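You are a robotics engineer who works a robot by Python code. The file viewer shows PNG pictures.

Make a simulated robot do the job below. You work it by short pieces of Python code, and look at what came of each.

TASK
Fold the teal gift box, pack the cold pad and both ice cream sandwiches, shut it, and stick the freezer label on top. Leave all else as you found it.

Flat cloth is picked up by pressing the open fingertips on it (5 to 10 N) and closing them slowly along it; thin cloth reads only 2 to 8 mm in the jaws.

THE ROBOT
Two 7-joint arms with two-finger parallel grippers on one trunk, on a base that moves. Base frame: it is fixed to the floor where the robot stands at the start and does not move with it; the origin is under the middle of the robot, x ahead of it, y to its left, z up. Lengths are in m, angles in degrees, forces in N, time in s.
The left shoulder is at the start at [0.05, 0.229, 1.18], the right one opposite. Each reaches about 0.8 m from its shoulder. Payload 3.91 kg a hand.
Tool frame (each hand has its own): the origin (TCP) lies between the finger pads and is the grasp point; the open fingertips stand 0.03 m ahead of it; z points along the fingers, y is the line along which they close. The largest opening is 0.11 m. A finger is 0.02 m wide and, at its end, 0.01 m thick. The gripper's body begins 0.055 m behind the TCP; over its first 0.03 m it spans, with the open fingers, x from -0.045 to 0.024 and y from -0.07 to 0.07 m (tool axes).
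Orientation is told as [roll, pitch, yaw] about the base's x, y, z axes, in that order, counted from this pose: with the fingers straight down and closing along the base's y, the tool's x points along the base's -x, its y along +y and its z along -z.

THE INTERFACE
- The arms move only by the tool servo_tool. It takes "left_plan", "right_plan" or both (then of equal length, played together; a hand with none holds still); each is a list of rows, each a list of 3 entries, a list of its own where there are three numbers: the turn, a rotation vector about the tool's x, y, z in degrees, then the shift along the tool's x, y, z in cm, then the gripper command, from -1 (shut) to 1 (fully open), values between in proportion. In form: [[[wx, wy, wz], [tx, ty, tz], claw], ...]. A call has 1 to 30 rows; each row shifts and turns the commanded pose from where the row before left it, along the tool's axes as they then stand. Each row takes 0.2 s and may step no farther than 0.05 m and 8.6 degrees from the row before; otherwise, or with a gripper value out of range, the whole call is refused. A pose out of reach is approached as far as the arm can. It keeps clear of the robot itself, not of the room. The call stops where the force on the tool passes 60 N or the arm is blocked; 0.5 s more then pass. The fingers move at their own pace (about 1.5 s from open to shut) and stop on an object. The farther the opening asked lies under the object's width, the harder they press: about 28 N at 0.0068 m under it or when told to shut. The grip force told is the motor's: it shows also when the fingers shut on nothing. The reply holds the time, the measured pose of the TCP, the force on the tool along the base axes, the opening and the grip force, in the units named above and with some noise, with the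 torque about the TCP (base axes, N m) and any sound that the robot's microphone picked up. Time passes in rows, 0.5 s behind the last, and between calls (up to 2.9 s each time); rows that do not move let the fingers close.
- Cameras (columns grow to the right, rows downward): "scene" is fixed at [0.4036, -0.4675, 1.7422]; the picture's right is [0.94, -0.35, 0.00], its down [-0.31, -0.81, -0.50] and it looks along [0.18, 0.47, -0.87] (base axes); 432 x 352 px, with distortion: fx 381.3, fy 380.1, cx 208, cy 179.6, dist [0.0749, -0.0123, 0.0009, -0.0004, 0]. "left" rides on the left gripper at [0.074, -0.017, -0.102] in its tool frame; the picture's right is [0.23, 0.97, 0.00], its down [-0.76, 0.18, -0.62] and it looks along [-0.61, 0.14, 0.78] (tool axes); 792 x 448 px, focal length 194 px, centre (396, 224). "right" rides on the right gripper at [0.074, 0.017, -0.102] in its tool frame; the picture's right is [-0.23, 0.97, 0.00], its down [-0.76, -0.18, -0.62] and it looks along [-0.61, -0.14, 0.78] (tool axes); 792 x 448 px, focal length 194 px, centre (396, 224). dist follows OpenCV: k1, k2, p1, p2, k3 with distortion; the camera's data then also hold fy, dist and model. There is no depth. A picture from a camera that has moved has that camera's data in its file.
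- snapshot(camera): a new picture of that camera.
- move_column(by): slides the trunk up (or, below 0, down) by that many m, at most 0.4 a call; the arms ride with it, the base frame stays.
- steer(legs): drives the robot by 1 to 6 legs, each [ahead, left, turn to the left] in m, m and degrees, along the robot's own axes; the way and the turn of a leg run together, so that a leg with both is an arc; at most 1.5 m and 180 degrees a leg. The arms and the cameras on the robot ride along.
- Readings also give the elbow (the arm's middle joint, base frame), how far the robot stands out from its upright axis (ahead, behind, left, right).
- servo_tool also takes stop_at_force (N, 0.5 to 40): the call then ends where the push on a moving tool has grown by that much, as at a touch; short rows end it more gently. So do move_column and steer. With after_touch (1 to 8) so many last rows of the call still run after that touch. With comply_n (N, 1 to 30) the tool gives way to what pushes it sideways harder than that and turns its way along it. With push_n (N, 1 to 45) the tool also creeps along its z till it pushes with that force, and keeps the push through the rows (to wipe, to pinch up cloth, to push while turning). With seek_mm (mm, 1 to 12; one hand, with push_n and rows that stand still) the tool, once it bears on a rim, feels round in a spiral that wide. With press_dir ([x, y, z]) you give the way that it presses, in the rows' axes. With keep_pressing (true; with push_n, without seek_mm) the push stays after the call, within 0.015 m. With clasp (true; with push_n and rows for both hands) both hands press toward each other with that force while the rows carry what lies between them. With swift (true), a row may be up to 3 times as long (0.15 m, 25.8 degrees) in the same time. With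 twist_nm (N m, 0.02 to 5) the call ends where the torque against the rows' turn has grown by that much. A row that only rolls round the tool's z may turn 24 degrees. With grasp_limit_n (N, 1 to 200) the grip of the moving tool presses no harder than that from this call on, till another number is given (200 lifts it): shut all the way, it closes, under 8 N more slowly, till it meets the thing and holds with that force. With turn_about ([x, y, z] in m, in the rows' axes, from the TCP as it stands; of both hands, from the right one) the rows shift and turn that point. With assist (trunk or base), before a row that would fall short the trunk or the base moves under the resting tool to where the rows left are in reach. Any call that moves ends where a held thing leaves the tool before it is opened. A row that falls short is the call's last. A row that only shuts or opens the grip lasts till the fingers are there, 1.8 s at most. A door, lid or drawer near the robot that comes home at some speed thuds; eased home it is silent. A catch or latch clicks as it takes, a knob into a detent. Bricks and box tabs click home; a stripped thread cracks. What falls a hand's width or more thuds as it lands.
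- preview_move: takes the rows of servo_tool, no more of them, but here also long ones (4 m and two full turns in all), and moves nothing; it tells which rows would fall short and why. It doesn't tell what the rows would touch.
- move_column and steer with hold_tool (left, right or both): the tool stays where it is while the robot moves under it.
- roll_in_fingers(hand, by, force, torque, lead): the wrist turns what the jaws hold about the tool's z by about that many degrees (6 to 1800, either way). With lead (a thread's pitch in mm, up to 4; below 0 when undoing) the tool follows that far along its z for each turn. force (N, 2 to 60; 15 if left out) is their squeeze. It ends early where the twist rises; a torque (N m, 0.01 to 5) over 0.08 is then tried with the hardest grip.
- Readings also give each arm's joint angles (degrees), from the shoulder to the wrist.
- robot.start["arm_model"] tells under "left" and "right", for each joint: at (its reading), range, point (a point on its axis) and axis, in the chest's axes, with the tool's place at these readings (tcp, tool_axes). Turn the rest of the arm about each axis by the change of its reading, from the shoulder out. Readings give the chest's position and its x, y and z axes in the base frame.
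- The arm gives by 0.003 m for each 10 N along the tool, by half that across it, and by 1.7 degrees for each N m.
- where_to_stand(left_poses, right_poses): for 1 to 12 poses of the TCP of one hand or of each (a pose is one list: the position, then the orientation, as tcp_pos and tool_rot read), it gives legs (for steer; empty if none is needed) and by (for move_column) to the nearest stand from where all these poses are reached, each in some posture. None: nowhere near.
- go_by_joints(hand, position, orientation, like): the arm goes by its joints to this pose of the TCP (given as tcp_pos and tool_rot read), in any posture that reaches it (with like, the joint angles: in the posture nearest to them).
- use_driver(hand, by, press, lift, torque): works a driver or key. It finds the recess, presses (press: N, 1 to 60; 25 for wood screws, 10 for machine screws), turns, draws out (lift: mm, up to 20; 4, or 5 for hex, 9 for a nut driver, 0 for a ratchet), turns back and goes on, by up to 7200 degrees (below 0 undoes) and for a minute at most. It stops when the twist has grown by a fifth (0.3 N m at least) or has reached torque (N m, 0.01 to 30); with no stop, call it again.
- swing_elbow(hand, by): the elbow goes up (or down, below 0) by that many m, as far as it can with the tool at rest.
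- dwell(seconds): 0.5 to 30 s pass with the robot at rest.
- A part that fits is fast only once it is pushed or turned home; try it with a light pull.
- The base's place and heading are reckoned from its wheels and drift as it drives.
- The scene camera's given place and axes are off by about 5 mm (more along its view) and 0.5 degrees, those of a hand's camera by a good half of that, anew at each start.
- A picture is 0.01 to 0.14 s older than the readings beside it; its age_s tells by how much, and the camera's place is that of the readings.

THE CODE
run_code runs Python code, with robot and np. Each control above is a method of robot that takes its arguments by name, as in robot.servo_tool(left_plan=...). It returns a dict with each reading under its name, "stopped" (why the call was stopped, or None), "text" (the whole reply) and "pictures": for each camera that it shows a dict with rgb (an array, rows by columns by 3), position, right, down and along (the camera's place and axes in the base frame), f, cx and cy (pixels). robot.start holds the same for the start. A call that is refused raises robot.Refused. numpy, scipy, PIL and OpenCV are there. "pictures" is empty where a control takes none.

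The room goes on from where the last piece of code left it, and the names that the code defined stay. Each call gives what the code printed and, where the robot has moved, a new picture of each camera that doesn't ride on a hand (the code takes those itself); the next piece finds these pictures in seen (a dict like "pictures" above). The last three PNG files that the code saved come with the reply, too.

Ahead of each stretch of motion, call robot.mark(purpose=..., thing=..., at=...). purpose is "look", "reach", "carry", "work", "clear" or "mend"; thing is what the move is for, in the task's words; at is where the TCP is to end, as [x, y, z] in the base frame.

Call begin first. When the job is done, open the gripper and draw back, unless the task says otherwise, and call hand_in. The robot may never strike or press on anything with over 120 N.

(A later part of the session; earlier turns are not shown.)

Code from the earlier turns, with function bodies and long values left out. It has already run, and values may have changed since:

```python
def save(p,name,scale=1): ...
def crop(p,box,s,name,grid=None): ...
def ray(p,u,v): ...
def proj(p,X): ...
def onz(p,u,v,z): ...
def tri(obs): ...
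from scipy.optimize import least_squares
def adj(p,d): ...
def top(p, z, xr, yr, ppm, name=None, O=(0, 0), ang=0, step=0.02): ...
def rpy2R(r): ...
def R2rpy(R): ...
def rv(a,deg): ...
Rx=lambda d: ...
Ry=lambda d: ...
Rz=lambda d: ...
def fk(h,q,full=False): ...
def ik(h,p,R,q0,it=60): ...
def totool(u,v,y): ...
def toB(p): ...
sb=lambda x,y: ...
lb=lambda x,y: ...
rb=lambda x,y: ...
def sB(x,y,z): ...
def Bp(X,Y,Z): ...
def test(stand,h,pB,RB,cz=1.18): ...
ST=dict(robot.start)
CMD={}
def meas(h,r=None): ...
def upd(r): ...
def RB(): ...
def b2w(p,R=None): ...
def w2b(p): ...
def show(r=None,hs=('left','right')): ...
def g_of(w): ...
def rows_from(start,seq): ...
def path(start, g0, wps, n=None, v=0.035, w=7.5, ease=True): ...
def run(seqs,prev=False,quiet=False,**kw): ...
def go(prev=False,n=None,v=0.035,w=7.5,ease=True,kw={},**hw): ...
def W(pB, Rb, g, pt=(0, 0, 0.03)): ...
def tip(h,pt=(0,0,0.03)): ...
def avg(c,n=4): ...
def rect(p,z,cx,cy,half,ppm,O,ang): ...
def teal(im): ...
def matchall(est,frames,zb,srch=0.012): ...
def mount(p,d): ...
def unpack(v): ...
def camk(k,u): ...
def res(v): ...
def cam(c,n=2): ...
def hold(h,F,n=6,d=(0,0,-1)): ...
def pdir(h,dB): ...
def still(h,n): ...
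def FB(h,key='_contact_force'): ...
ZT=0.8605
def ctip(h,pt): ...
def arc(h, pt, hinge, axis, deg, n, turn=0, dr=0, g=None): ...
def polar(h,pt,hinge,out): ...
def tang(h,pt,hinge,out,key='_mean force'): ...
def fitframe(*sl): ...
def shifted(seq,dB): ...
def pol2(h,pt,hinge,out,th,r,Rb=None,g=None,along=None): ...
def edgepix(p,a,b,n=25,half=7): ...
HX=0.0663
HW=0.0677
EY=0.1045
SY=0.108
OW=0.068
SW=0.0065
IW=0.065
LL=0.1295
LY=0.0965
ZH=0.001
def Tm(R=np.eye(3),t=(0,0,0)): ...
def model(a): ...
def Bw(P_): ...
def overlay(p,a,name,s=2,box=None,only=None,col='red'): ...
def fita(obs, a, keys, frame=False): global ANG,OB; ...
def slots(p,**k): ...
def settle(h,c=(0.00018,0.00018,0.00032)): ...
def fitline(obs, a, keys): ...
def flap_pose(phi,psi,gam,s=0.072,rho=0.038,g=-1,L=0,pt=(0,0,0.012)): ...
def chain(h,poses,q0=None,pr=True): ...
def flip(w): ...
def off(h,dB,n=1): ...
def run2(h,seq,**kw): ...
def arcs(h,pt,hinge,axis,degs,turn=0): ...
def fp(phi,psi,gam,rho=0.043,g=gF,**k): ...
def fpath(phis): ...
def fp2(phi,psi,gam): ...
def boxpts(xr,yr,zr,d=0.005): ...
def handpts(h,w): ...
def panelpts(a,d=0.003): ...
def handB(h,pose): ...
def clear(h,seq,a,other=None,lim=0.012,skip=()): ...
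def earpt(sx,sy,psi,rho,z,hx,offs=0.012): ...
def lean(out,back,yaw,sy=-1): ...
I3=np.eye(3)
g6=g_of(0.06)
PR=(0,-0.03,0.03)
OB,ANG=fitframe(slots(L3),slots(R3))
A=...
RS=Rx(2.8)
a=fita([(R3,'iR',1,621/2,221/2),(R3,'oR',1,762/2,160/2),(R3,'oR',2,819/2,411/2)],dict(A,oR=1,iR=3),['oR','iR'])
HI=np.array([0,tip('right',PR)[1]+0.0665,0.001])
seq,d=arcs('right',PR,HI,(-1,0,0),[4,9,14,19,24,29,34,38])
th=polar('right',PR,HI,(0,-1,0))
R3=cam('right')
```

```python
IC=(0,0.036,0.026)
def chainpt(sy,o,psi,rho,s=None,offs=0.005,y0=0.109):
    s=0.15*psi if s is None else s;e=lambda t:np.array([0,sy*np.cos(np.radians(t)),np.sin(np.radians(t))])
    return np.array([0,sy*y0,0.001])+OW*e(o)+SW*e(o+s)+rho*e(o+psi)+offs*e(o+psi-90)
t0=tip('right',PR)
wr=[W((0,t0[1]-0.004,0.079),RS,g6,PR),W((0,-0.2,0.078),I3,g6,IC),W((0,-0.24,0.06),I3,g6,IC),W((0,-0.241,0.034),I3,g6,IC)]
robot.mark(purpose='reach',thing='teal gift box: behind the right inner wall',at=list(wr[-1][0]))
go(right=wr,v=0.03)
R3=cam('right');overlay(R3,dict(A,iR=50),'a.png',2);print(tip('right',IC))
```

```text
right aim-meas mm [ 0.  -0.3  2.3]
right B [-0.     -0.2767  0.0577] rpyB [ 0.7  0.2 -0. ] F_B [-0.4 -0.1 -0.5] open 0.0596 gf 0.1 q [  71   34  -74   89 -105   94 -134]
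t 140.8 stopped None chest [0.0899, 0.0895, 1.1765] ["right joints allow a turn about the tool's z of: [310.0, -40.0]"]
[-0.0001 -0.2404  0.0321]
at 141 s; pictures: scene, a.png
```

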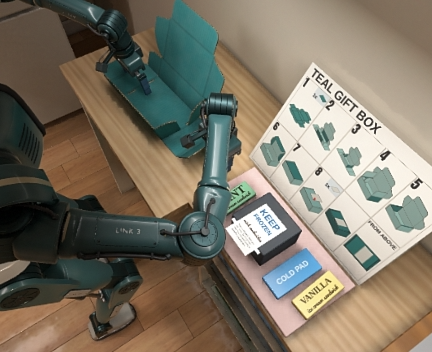

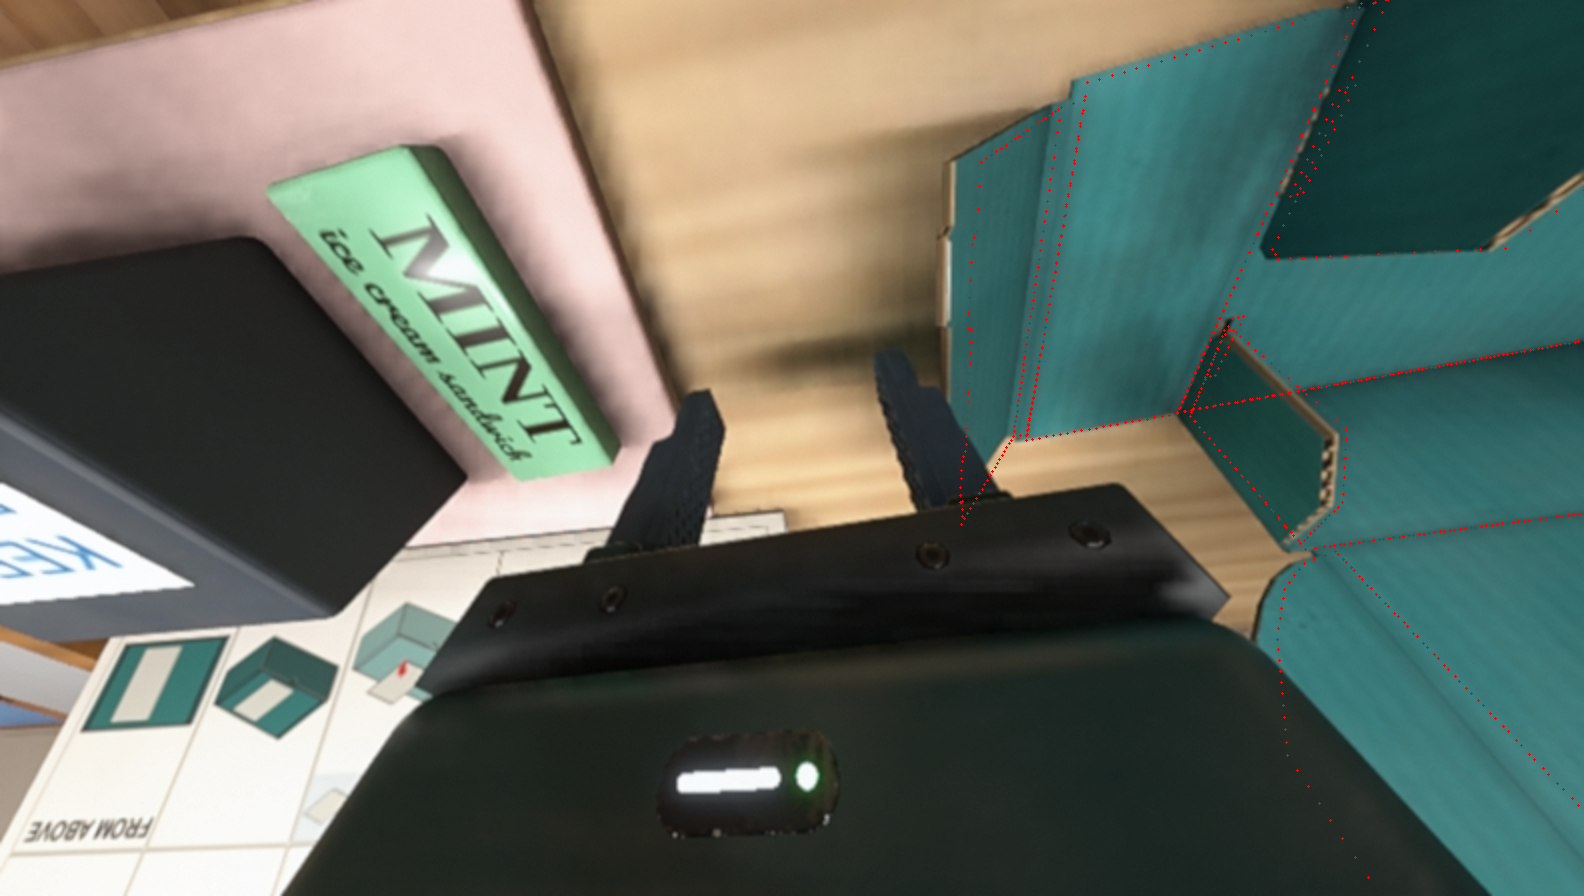

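```python
CMD['right']=meas('right')
def sweep1(sy):
    return [(0,sy*.236,.032),(0,sy*.2215,.042),(0,sy*.206,.049),(0,sy*.191,.052)]+[tuple(chainpt(sy,o,ps,0.049,s=10)) for o,ps in[(8,92),(20,90),(35,87),(48,84)]]
wr=[W(p_,I3,g6,IC) for p_ in sweep1(-1)];print(np.array(sweep1(-1)))
robot.mark(purpose='work',thing='teal gift box: roll the right side wall over',at=list(W(chainpt(-1,90,85,0.049),I3,g6,IC)[0]))
go(right=wr,v=0.013)
R3=cam('right');overlay(R3,dict(A,oR=48,sR=10,iR=74),'a.png',2);L3=cam('left');overlay(L3,dict(A,oR=48,sR=10,iR=74),'b.png',2)
```

```text
[[ 0.     -0.236   0.032 ]
 [ 0.     -0.2215  0.042 ]
 [ 0.     -0.206   0.049 ]
 [ 0.     -0.191   0.052 ]
 [ 0.     -0.1789  0.0616]
 [ 0.     -0.1665  0.0753]
 [ 0.     -0.1476  0.0888]
 [ 0.     -0.1289  0.0968]]
right aim-meas mm [0.6 0.5 1.2]
right B [-0.0006 -0.1654  0.1216] rpyB [-0.3 -0.1 -0. ] F_B [ 0.1 -1.3 -0.5] open 0.059 gf 0.1 q [  77   18  -73   84 -104  102 -122]
t 143.8 stopped None chest [0.0896, 0.0888, 1.1771] ["right joints allow a turn about the tool's z of: [300.0, -50.0]"]
at 144 s; pictures: scene, a.png, b.png
```

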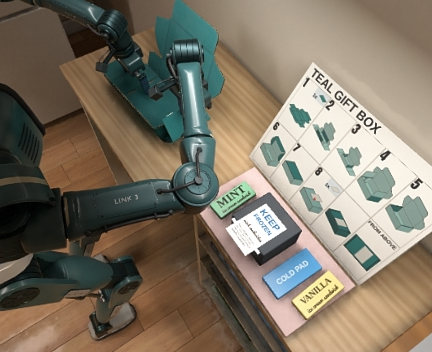

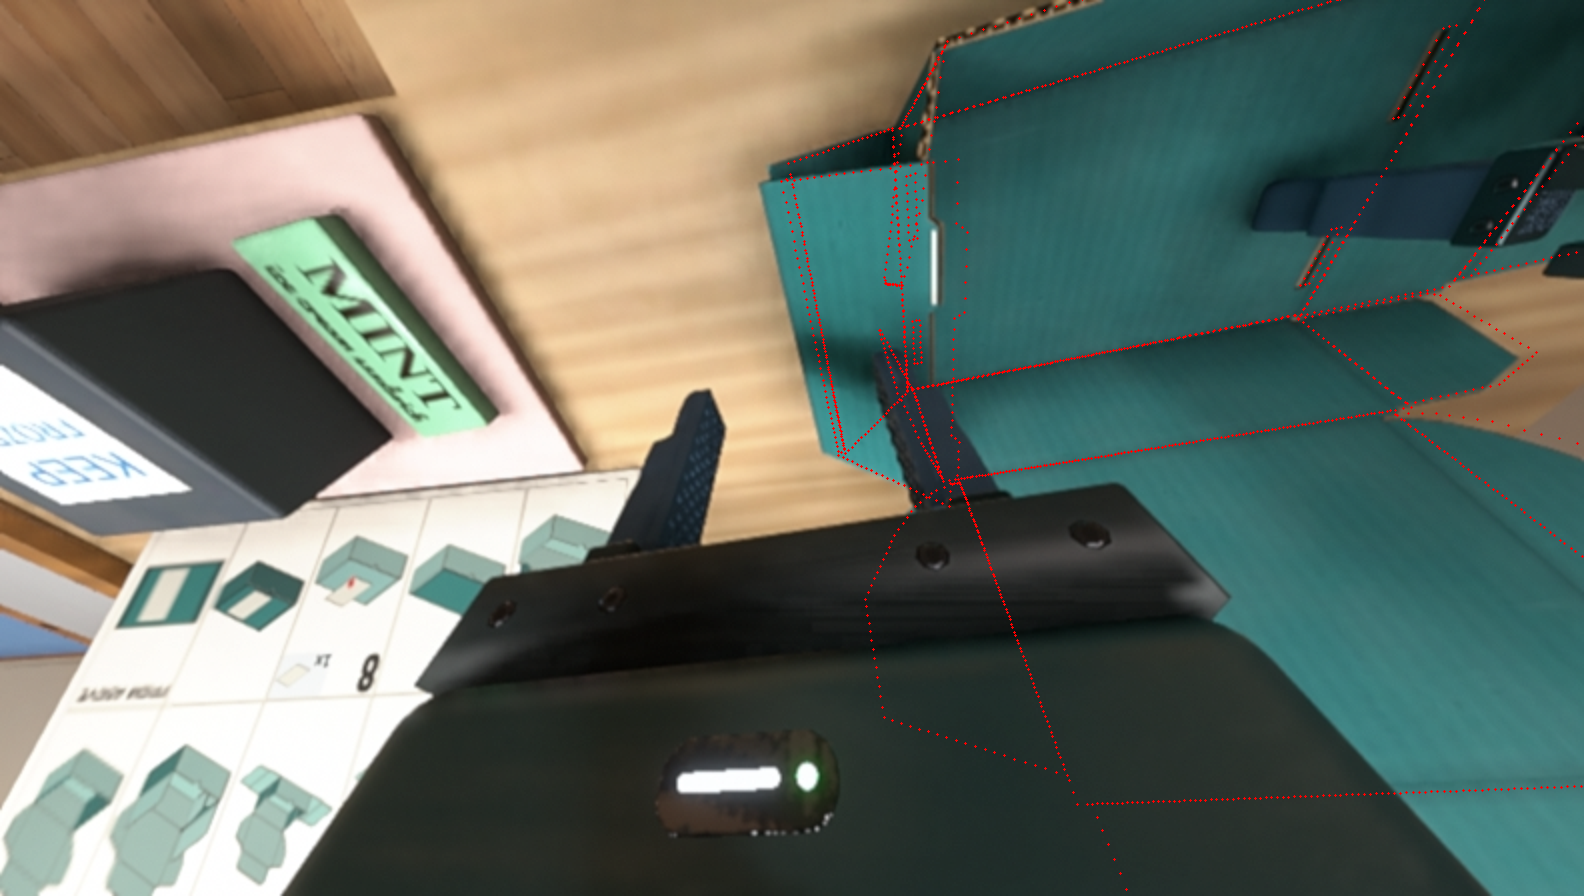

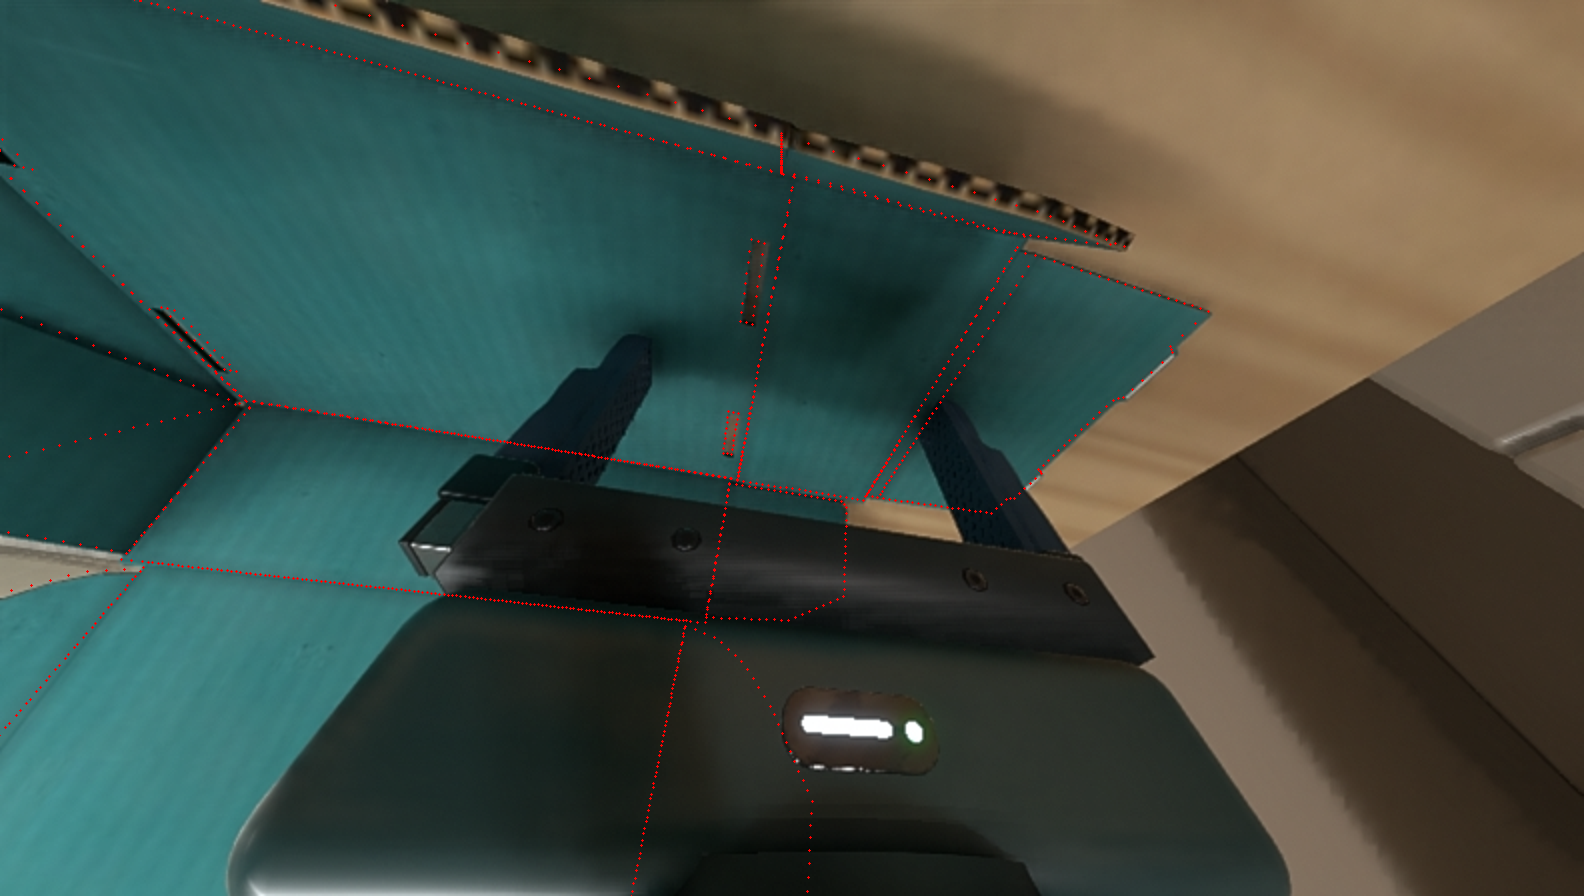

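```python
import inspect
print(A,OB,ANG,ZT,HX,SY,EY,HW,OW,SW,IW,LL,LY,ZH)
pS=cam('scene');pL=cam('left');pR=cam('right')
save(pS,'s.png',2);save(pL,'l.png',1.5);save(pR,'r.png',1.5)
show()
```

```text
{'F': 75.0, 'B': 72.8, 'L': 2, 'fR': 5.3, 'eBR': 70.8, 'eFR': 75.7} [0.5333 0.3027] 17.731548292592073 0.8605 0.0663 0.108 0.1045 0.0677 0.068 0.0065 0.065 0.1295 0.0965 0.001
left B [-0.0015  0.1243  0.0326] rpyB [-0.  -8.3 -0.8] F_B [-2.3  3.7 21.6] open 0.1098 gf 0.1 q [  81   53  -96  106 -107   75 -119]
right B [-0.0006 -0.1654  0.1216] rpyB [-0.3 -0.1 -0. ] F_B [ 0.1 -1.3 -0.5] open 0.059 gf 0.1 q [  77   18  -73   84 -104  102 -122]
t 143.8 stopped None chest [0.0896, 0.0888, 1.1771] ["right joints allow a turn about the tool's z of: [300.0, -50.0]"]
at 144 s; pictures: s.png, l.png, r.png
```

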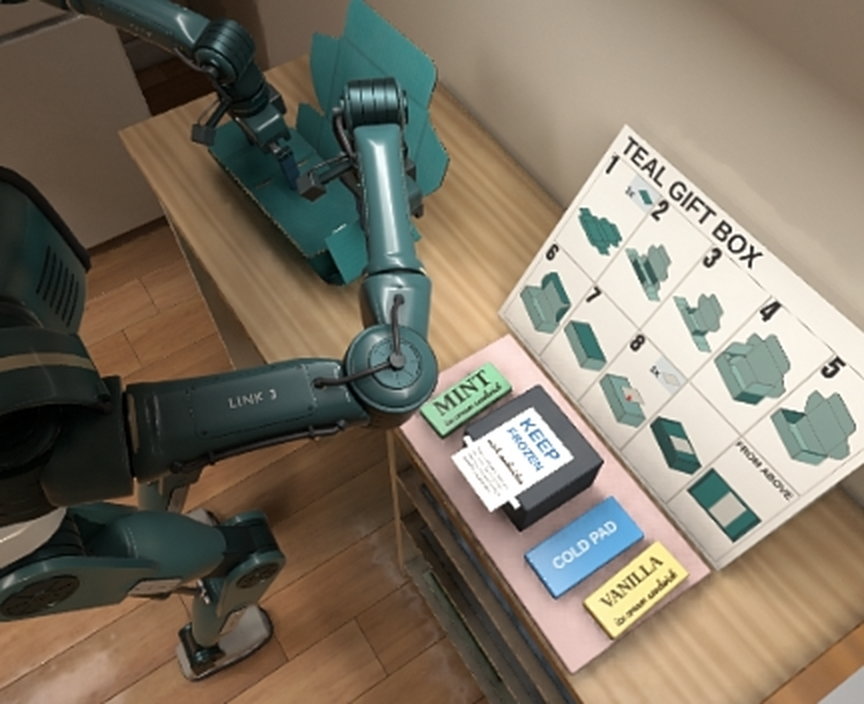

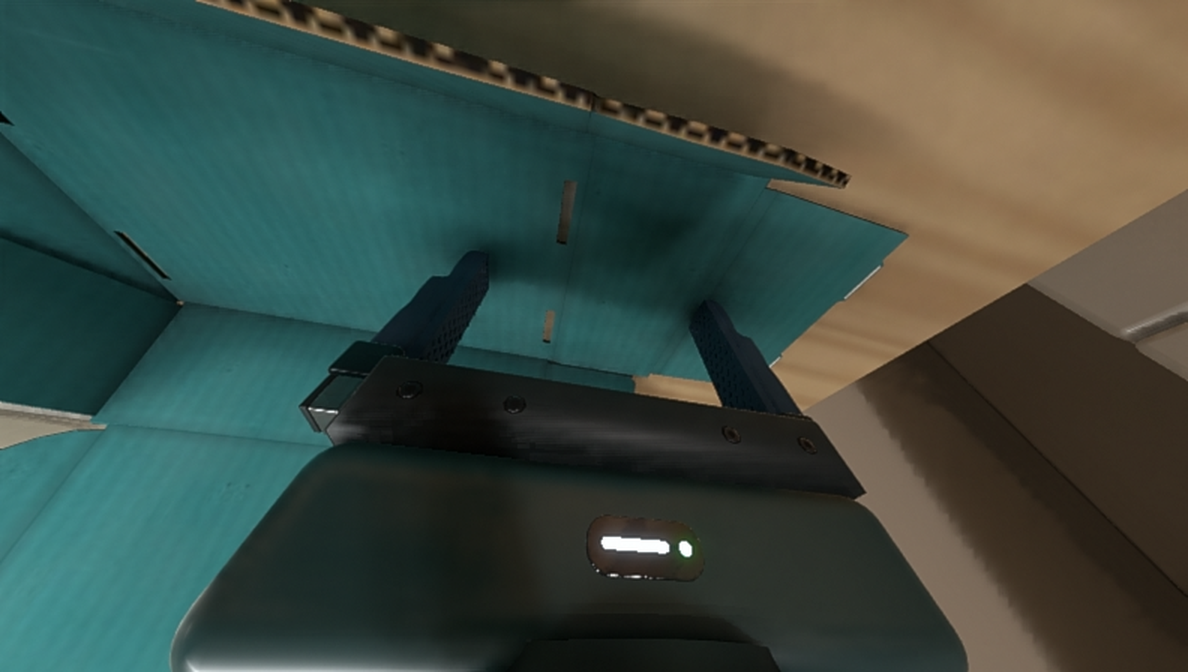

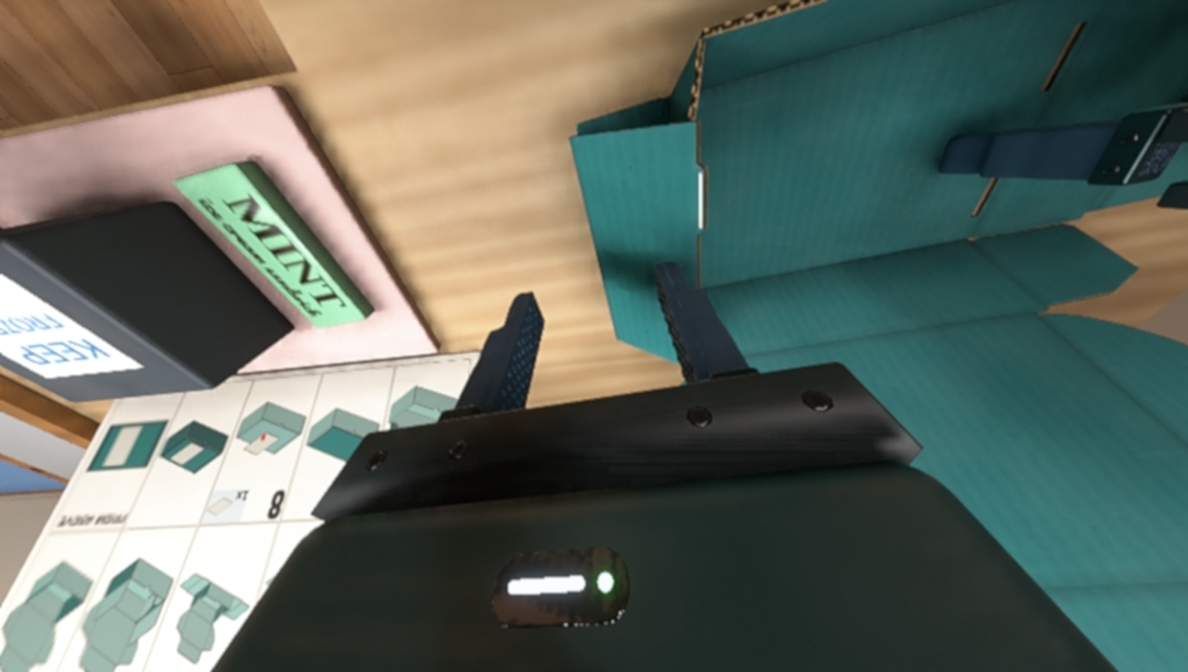

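```python
crop(pR,(360,0,560,260),4,'c.png',grid=20)
a=dict(A,oR=44,sR=10,iR=72)
overlay(pR,a,'o.png',4,(360,0,560,260))
print(chainpt(-1,44,82,0.052,s=10),tip('right',IC))
```

```text
[ 0.     -0.1352  0.0985] [-0.0005 -0.1295  0.0954]
at 144 s; pictures: c.png, o.png
```

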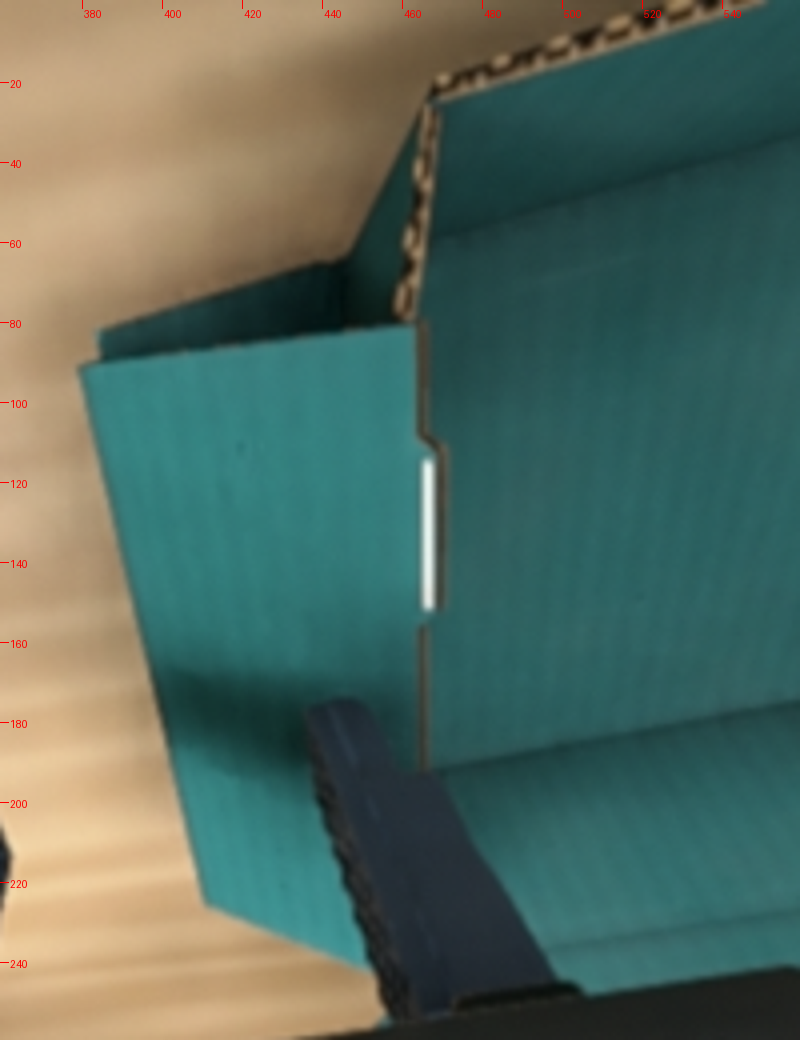

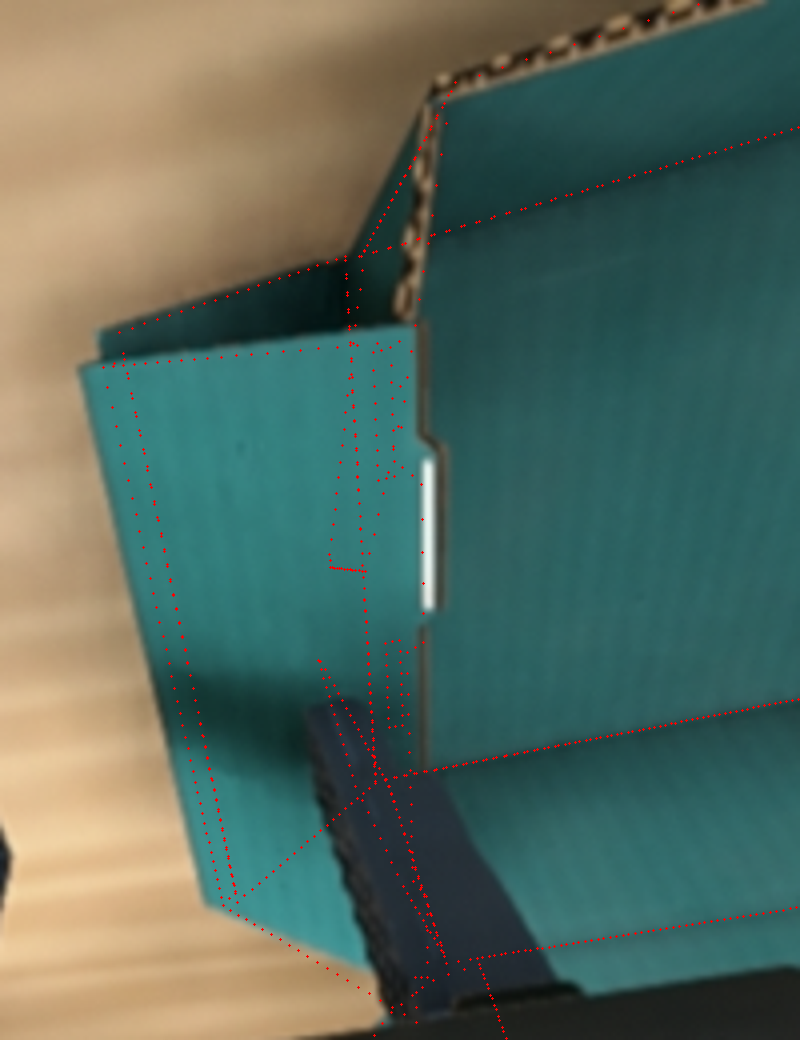

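```python
def onX(p,u_,v_,X):
    d=RB().T@ray(p,u_,v_);o=w2b(p['position']);t=(X-o[0])/d[0];return (o+t*d).round(4)
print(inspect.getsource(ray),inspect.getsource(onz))
for n,u_,v_,X in [('outer hinge',445.5,64,-.067),('outer top',384,82,-.067),('strip corner',379,91,-.063),('strip back',410.5,226,.063),('free front',464.5,80,-.0605),('tab a',470.5,111.5,-.045),('tab b',470.5,152,-.024),('ear top',467,21,-.0835)]:
    print(n,onX(pR,u_,v_,X))
print(w2b(pR['position']))
print(fita([(pR,'oR',1,384,82),(pR,'iR',0,379,91),(pR,'iR',11,410.5,226),(pR,'iR',1,464.5,80),(pR,'iR',3,470.5,111.5),(pR,'iR',4,470.5,152)],a,['oR','sR','iR']))
```

```text
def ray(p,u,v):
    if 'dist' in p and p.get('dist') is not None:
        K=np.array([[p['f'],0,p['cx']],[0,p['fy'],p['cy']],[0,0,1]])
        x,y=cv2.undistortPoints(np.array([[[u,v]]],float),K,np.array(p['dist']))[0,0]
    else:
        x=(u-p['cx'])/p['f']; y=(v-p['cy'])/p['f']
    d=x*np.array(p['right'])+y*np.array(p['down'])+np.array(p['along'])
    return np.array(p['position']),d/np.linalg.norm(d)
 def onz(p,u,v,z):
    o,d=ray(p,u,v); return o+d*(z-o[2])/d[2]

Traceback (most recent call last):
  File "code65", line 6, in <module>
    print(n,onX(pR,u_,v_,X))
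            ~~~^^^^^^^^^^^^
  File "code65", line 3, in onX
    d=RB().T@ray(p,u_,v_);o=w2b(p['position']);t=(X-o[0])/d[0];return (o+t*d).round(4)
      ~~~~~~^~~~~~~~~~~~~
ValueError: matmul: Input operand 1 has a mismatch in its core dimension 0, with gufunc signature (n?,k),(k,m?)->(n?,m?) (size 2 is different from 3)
at 144 s; pictures: none, as the robot has not moved
```

```python
def onX(p,u_,v_,X):
    o,d=ray(p,u_,v_);d=RB().T@d;o=w2b(o);t=(X-o[0])/d[0];return (o+t*d).round(4)
for n,u_,v_,X in [('outer hinge',445.5,64,-.067),('outer top',384,82,-.067),('strip corner',379,91,-.063),('strip back',410.5,226,.063),('free front',464.5,80,-.0605),('tab a',470.5,111.5,-.045),('tab b',470.5,152,-.024),('ear top',467,21,-.0835)]:
    print(n,onX(pR,u_,v_,X))
print(w2b(pR['position']))
print(fita([(pR,'oR',1,384,82),(pR,'iR',0,379,91),(pR,'iR',11,410.5,226),(pR,'iR',1,464.5,80),(pR,'iR',3,470.5,111.5),(pR,'iR',4,470.5,152)],a,['oR','sR','iR']))
```

```text
outer hinge [-0.067  -0.1064 -0.0106]
outer top [-0.067  -0.1649 -0.0155]
strip corner [-0.063  -0.1682  0.0217]
strip back [ 0.063  -0.1665  0.0511]
free front [-0.0605 -0.1159  0.0891]
tab a [-0.045  -0.1133  0.091 ]
tab b [-0.024  -0.1151  0.0974]
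ear top [-0.0835 -0.1119  0.0801]
[-0.0728 -0.1498  0.2187]
res px [ 1.   2.3  1.3  2.   1.2 -1.5  0.2  0.6 -0.3  1.4 -0.4 -2.1] frame []
{'F': 75.0, 'B': 72.8, 'L': 2, 'fR': 5.3, 'eBR': 70.8, 'eFR': 75.7, 'oR': 39.1, 'sR': 9.1, 'iR': 90.1}
at 144 s; pictures: none, as the robot has not moved
```

```python
def cpt(sy,o,psi,rho,s=None,offs=0.006): return chainpt(sy,o,psi,rho,s=(0.12*psi if s is None else s),offs=offs,y0=0.1095)
s_=least_squares(lambda x:(cpt(-1,x[0],x[1],0.055)-ctip('right',IC))[1:]*1000,[42,93]);print(s_.x)
wp=[W(cpt(-1,o,ps,rho),Rx(lam),g6,IC) if False else W(cpt(-1,o,ps,rho),lean(lam,0,0,-1),g6,IC) for o,ps,rho,lam in[(52,96,.054,5),(63,100,.0525,11),(74,102,.051,17),(83,102,.050,20)]]
for w_ in wp: print(w2b(w_[0]+w_[1]@IC).round(4),'O',w2b(w_[0]+w_[1]@[0,-.03,.03]).round(4))
aa=[dict(A,oR=o,sR=12,iR=ps-12) for o,ps in[(52,96),(63,100),(74,102),(83,102)]]
clear('right',wp,aa,other=(*meas('left'),1))
chain('right',wp)
```

```text
[43.4186 90.481 ]
[-0.     -0.1116  0.0941] O [-0.     -0.177   0.0844]
[-0.     -0.0936  0.089 ] O [-0.     -0.1576  0.0724]
[-0.     -0.0782  0.0824] O [ 0.     -0.1402  0.0593]
[ 0.     -0.0669  0.0766] O [-0.     -0.1275  0.0503]
0 [-0.    -0.147  0.087] ['fing-iR 2']
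1 [-0.    -0.128  0.078] ['fing-iR 2']
2 [ 0.    -0.111  0.068] ['fing-iR 1']
3 [-0.    -0.099  0.061] ['fing-eFR 10', 'fing-eBR 10', 'fing-iR 1']
[  86   20  -86   84  -92   88 -121] err 0.000 tcp [-0.    -0.15   0.117] wrist [ 0.   -0.17  0.31] elbow [-0.17 -0.41  0.3 ] cam [-0.07 -0.14  0.22]
[  86   20  -89   85  -87   80 -122] err 0.000 tcp [-0.    -0.134  0.108] wrist [ 0.   -0.17  0.29] elbow [-0.17 -0.42  0.3 ] cam [-0.07 -0.14  0.21]
[  84   21  -89   85  -86   74 -123] err 0.000 tcp [-0.    -0.12   0.097] wrist [ 0.   -0.18  0.28] elbow [-0.17 -0.42  0.29] cam [-0.07 -0.13  0.2 ]
[  83   21  -89   84  -86   71 -124] err 0.000 tcp [-0.    -0.11   0.089] wrist [ 0.   -0.17  0.27] elbow [-0.17 -0.42  0.28] cam [-0.07 -0.13  0.19]
at 144 s; pictures: none, as the robot has not moved
```

```python
robot.mark(purpose='work',thing='teal gift box: right side wall, fold it up over the ears',at=[float(x) for x in wp[-1][0]])
r=go(right=wp,v=0.008,w=3)
pR=cam('right');pL=cam('left');pS=cam('scene')
save(pR,'r.png',1.5);save(pL,'l.png',1.5);overlay(pR,aa[-1],'o.png',3,(340,0,660,280))
print(FB('right'))
```

```text
right aim-meas mm [ 0.3 -1.6 -3.6]
right B [-0.0003 -0.1079  0.0923] rpyB [20.5 -0.2  0.2] F_B [-0.3  0.7  6.2] open 0.0602 gf 1.5 q [  68   18  -67   84 -101   86 -125]
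t 146.4 stopped None chest [0.0891, 0.0888, 1.1771] ["right joints allow a turn about the tool's z of: [310.0, -40.0]"]
[-0.29  0.72  6.2 ]
at 146 s; pictures: scene, r.png, l.png, o.png
```

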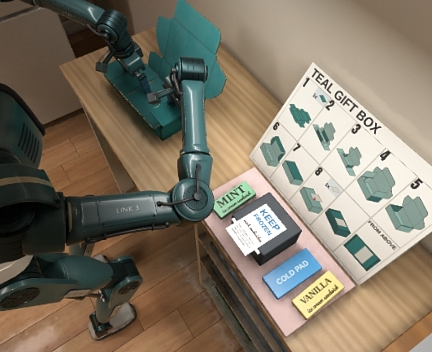

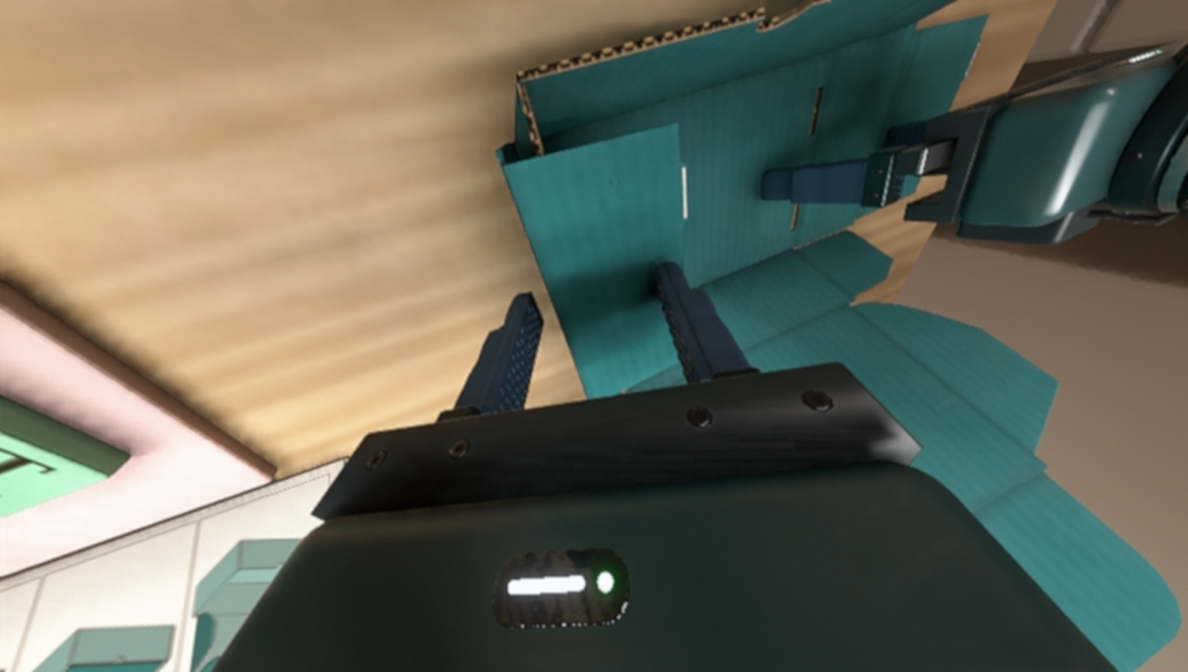

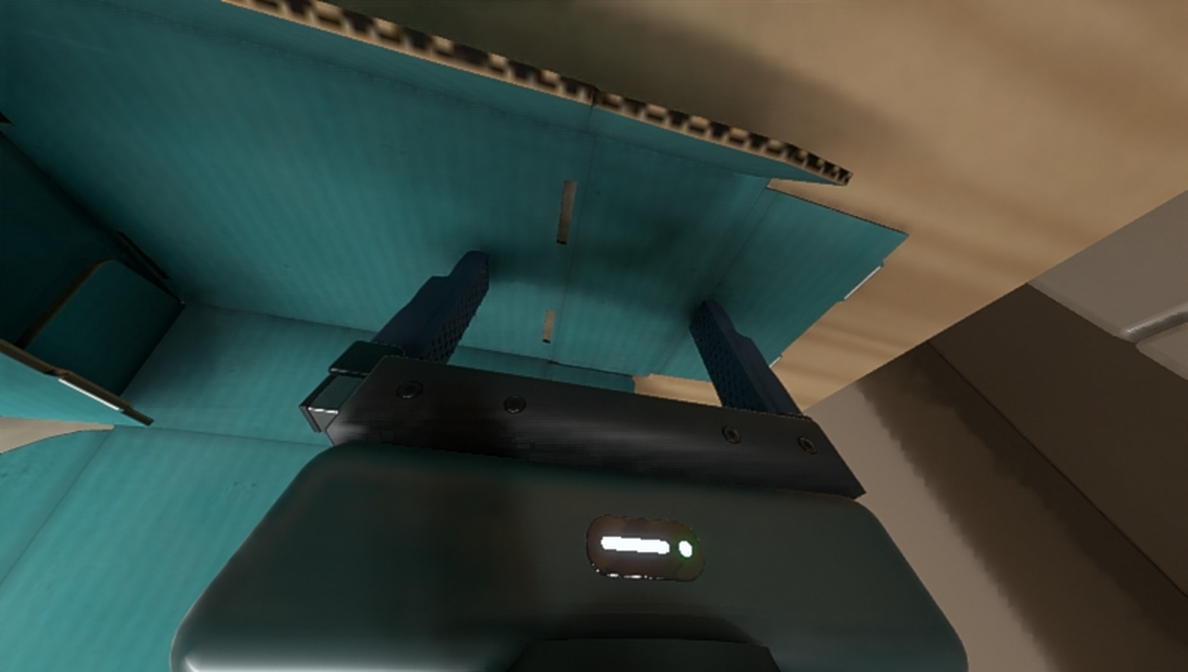

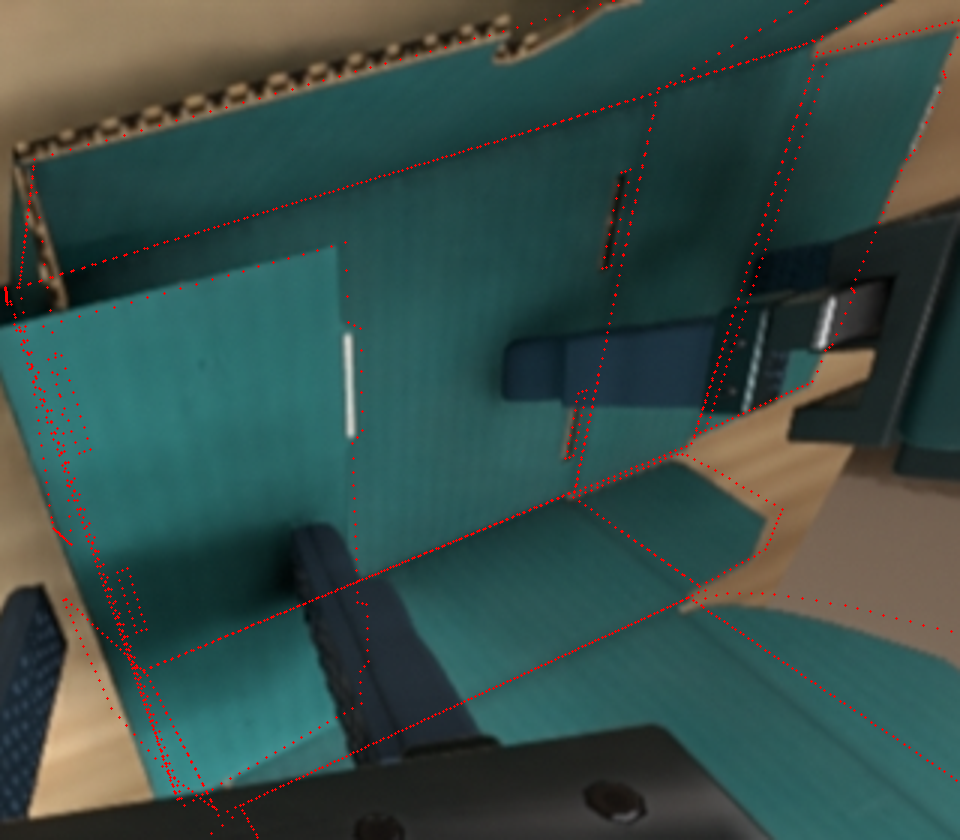

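```python
crop(pL,(0,90,160,310),5,'c.png',grid=20)
crop(pR,(310,30,480,280),4.5,'c2.png',grid=20)
overlay(pL,dict(aa[-1],eBR=90,eFR=90),'o.png',5,(0,90,160,310))
print(ST.get('right_torque'),[k for k in ST if k.startswith('right')])
```

```text
[0.28, 0.12, 0.01] ['right_tcp_pos', 'right_tool_rot', 'right_contact_force', 'right_torque', 'right_opening', 'right_gripper_force', 'right_joint angles', 'right_elbow', "right joints allow a turn about the tool's z of", 'right_mean force', 'right hand out of reach, approached as far as the arm can']
at 146 s; pictures: c.png, c2.png, o.png
```

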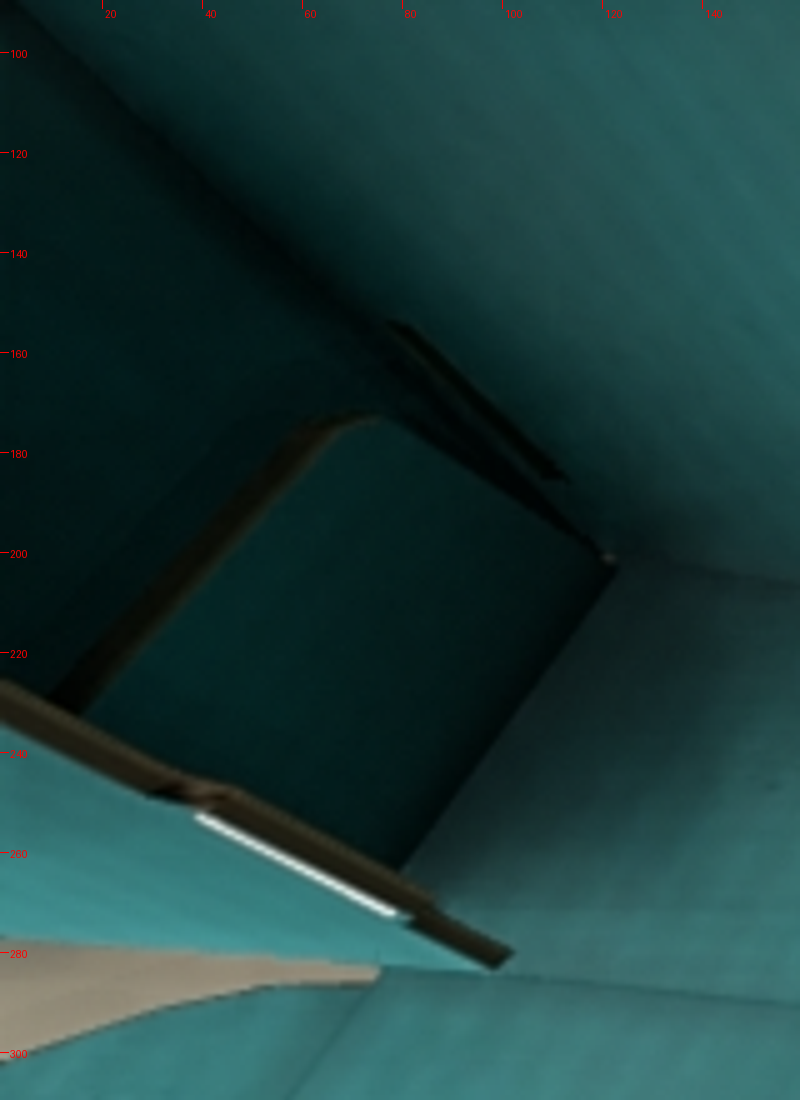

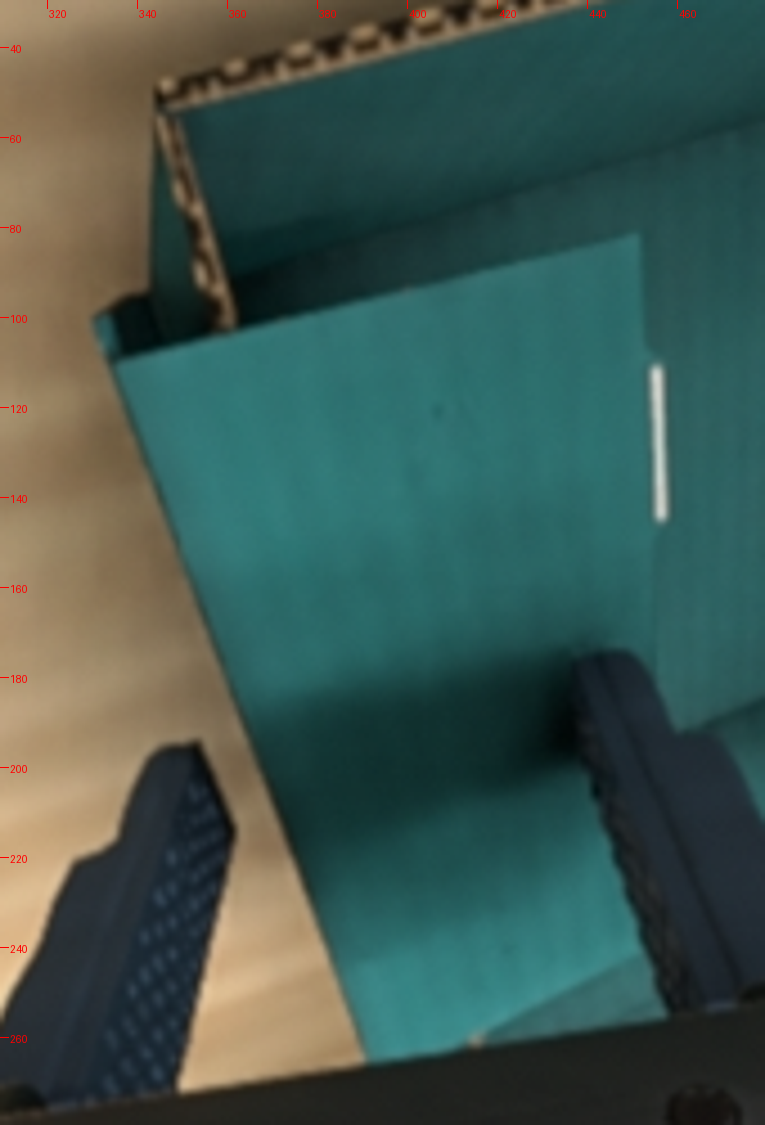

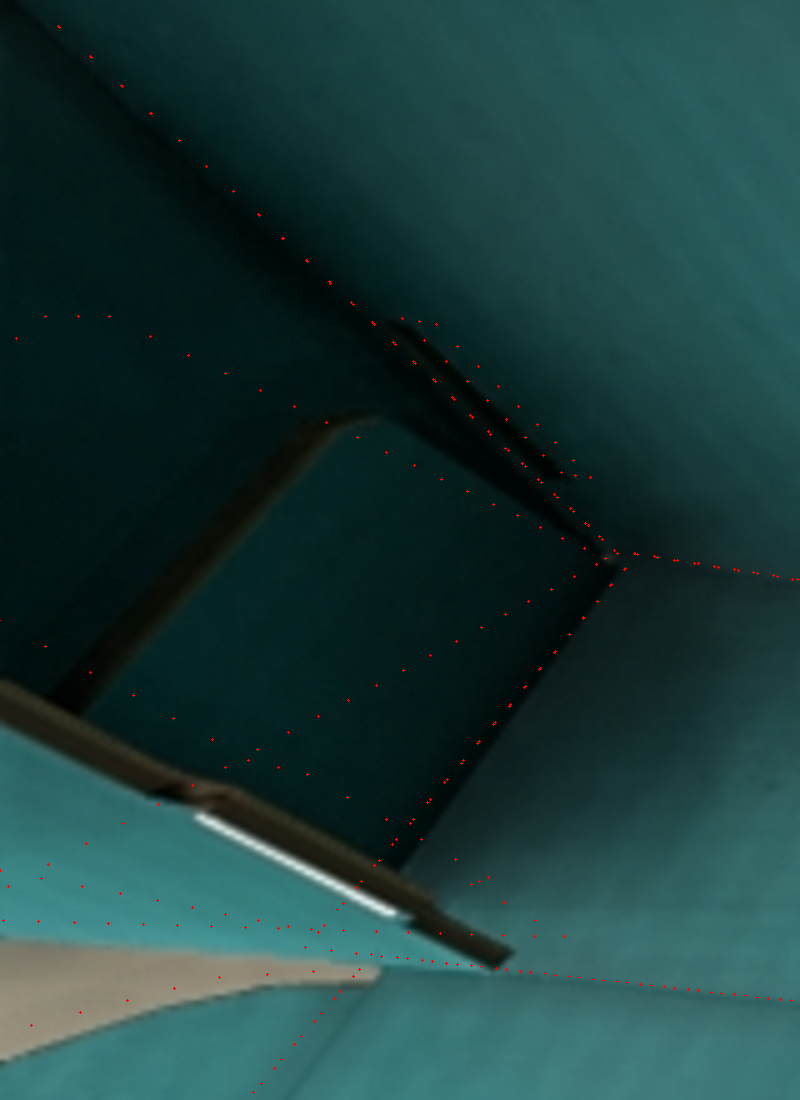

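```python
a1=dict(aa[-1],eBR=90,eFR=90)
for e in (70,90,100,110,120,130): print(e,proj(pL,Bw(model(dict(a1,eBR=e))['eBR'])).round(0).tolist())
print(fita([(pL,'eBR',5,74,172),(pL,'eBR',4,63,175)],a1,['eBR']))
print(fita([(pL,'iR',10,100,281),(pL,'iR',8,84,269),(pL,'iR',7,44,248),(pR,'iR',1,452,82),(pR,'iR',0,335.5,110),(pR,'oR',1,330,100),(pR,'iR',11,391,266)],a1,['oR','sR','iR']))
for e in (70,90,100,110,120): print(e,proj(pR,Bw(model(dict(a1,eFR=e))['eFR'])).round(0).tolist())
print(w2b(pL['position']),w2b(pR['position']))
```

```text
70 [[125.0, 204.0], [64.0, 276.0], [-40.0, 258.0], [-123.0, 216.0], [-26.0, 150.0], [-11.0, 150.0]]
90 [[125.0, 204.0], [64.0, 276.0], [-18.0, 260.0], [-81.0, 221.0], [9.0, 153.0], [22.0, 153.0]]
100 [[125.0, 204.0], [64.0, 276.0], [-3.0, 262.0], [-48.0, 225.0], [34.0, 158.0], [45.0, 158.0]]
110 [[125.0, 204.0], [64.0, 276.0], [15.0, 265.0], [-12.0, 231.0], [62.0, 165.0], [70.0, 165.0]]
120 [[125.0, 204.0], [64.0, 276.0], [34.0, 267.0], [25.0, 237.0], [90.0, 174.0], [96.0, 172.0]]
130 [[125.0, 204.0], [64.0, 276.0], [53.0, 269.0], [61.0, 244.0], [117.0, 182.0], [120.0, 180.0]]
res px [ 0.3 -6.2  3.6 -8.3] frame []
{'F': 75.0, 'B': 72.8, 'L': 2, 'fR': 5.3, 'eBR': 111.6, 'eFR': 90, 'oR': 83, 'sR': 12, 'iR': 90}
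res px [ 0.2 -0.7 -1.  -0.3 -0.3  0.  -1.1  0.9  3.1  3.3 -0.4  5.1  4.8  3.5] frame []
{'F': 75.0, 'B': 72.8, 'L': 2, 'fR': 5.3, 'eBR': 90, 'eFR': 90, 'oR': 77.3, 'sR': 34.4, 'iR': 69.5}
70 [[347.0, 95.0], [351.0, 56.0], [354.0, 138.0], [354.0, 182.0], [351.0, 177.0], [350.0, 173.0]]
90 [[347.0, 95.0], [351.0, 56.0], [376.0, 135.0], [386.0, 176.0], [375.0, 172.0], [373.0, 169.0]]
100 [[347.0, 95.0], [351.0, 56.0], [386.0, 130.0], [400.0, 170.0], [386.0, 167.0], [383.0, 164.0]]
110 [[347.0, 95.0], [351.0, 56.0], [395.0, 124.0], [412.0, 160.0], [395.0, 160.0], [393.0, 157.0]]
120 [[347.0, 95.0], [351.0, 56.0], [403.0, 116.0], [424.0, 149.0], [404.0, 151.0], [401.0, 149.0]]
[-0.0922  0.1059  0.124 ] [-0.0731 -0.1291  0.1877]
at 146 s; pictures: none, as the robot has not moved
```

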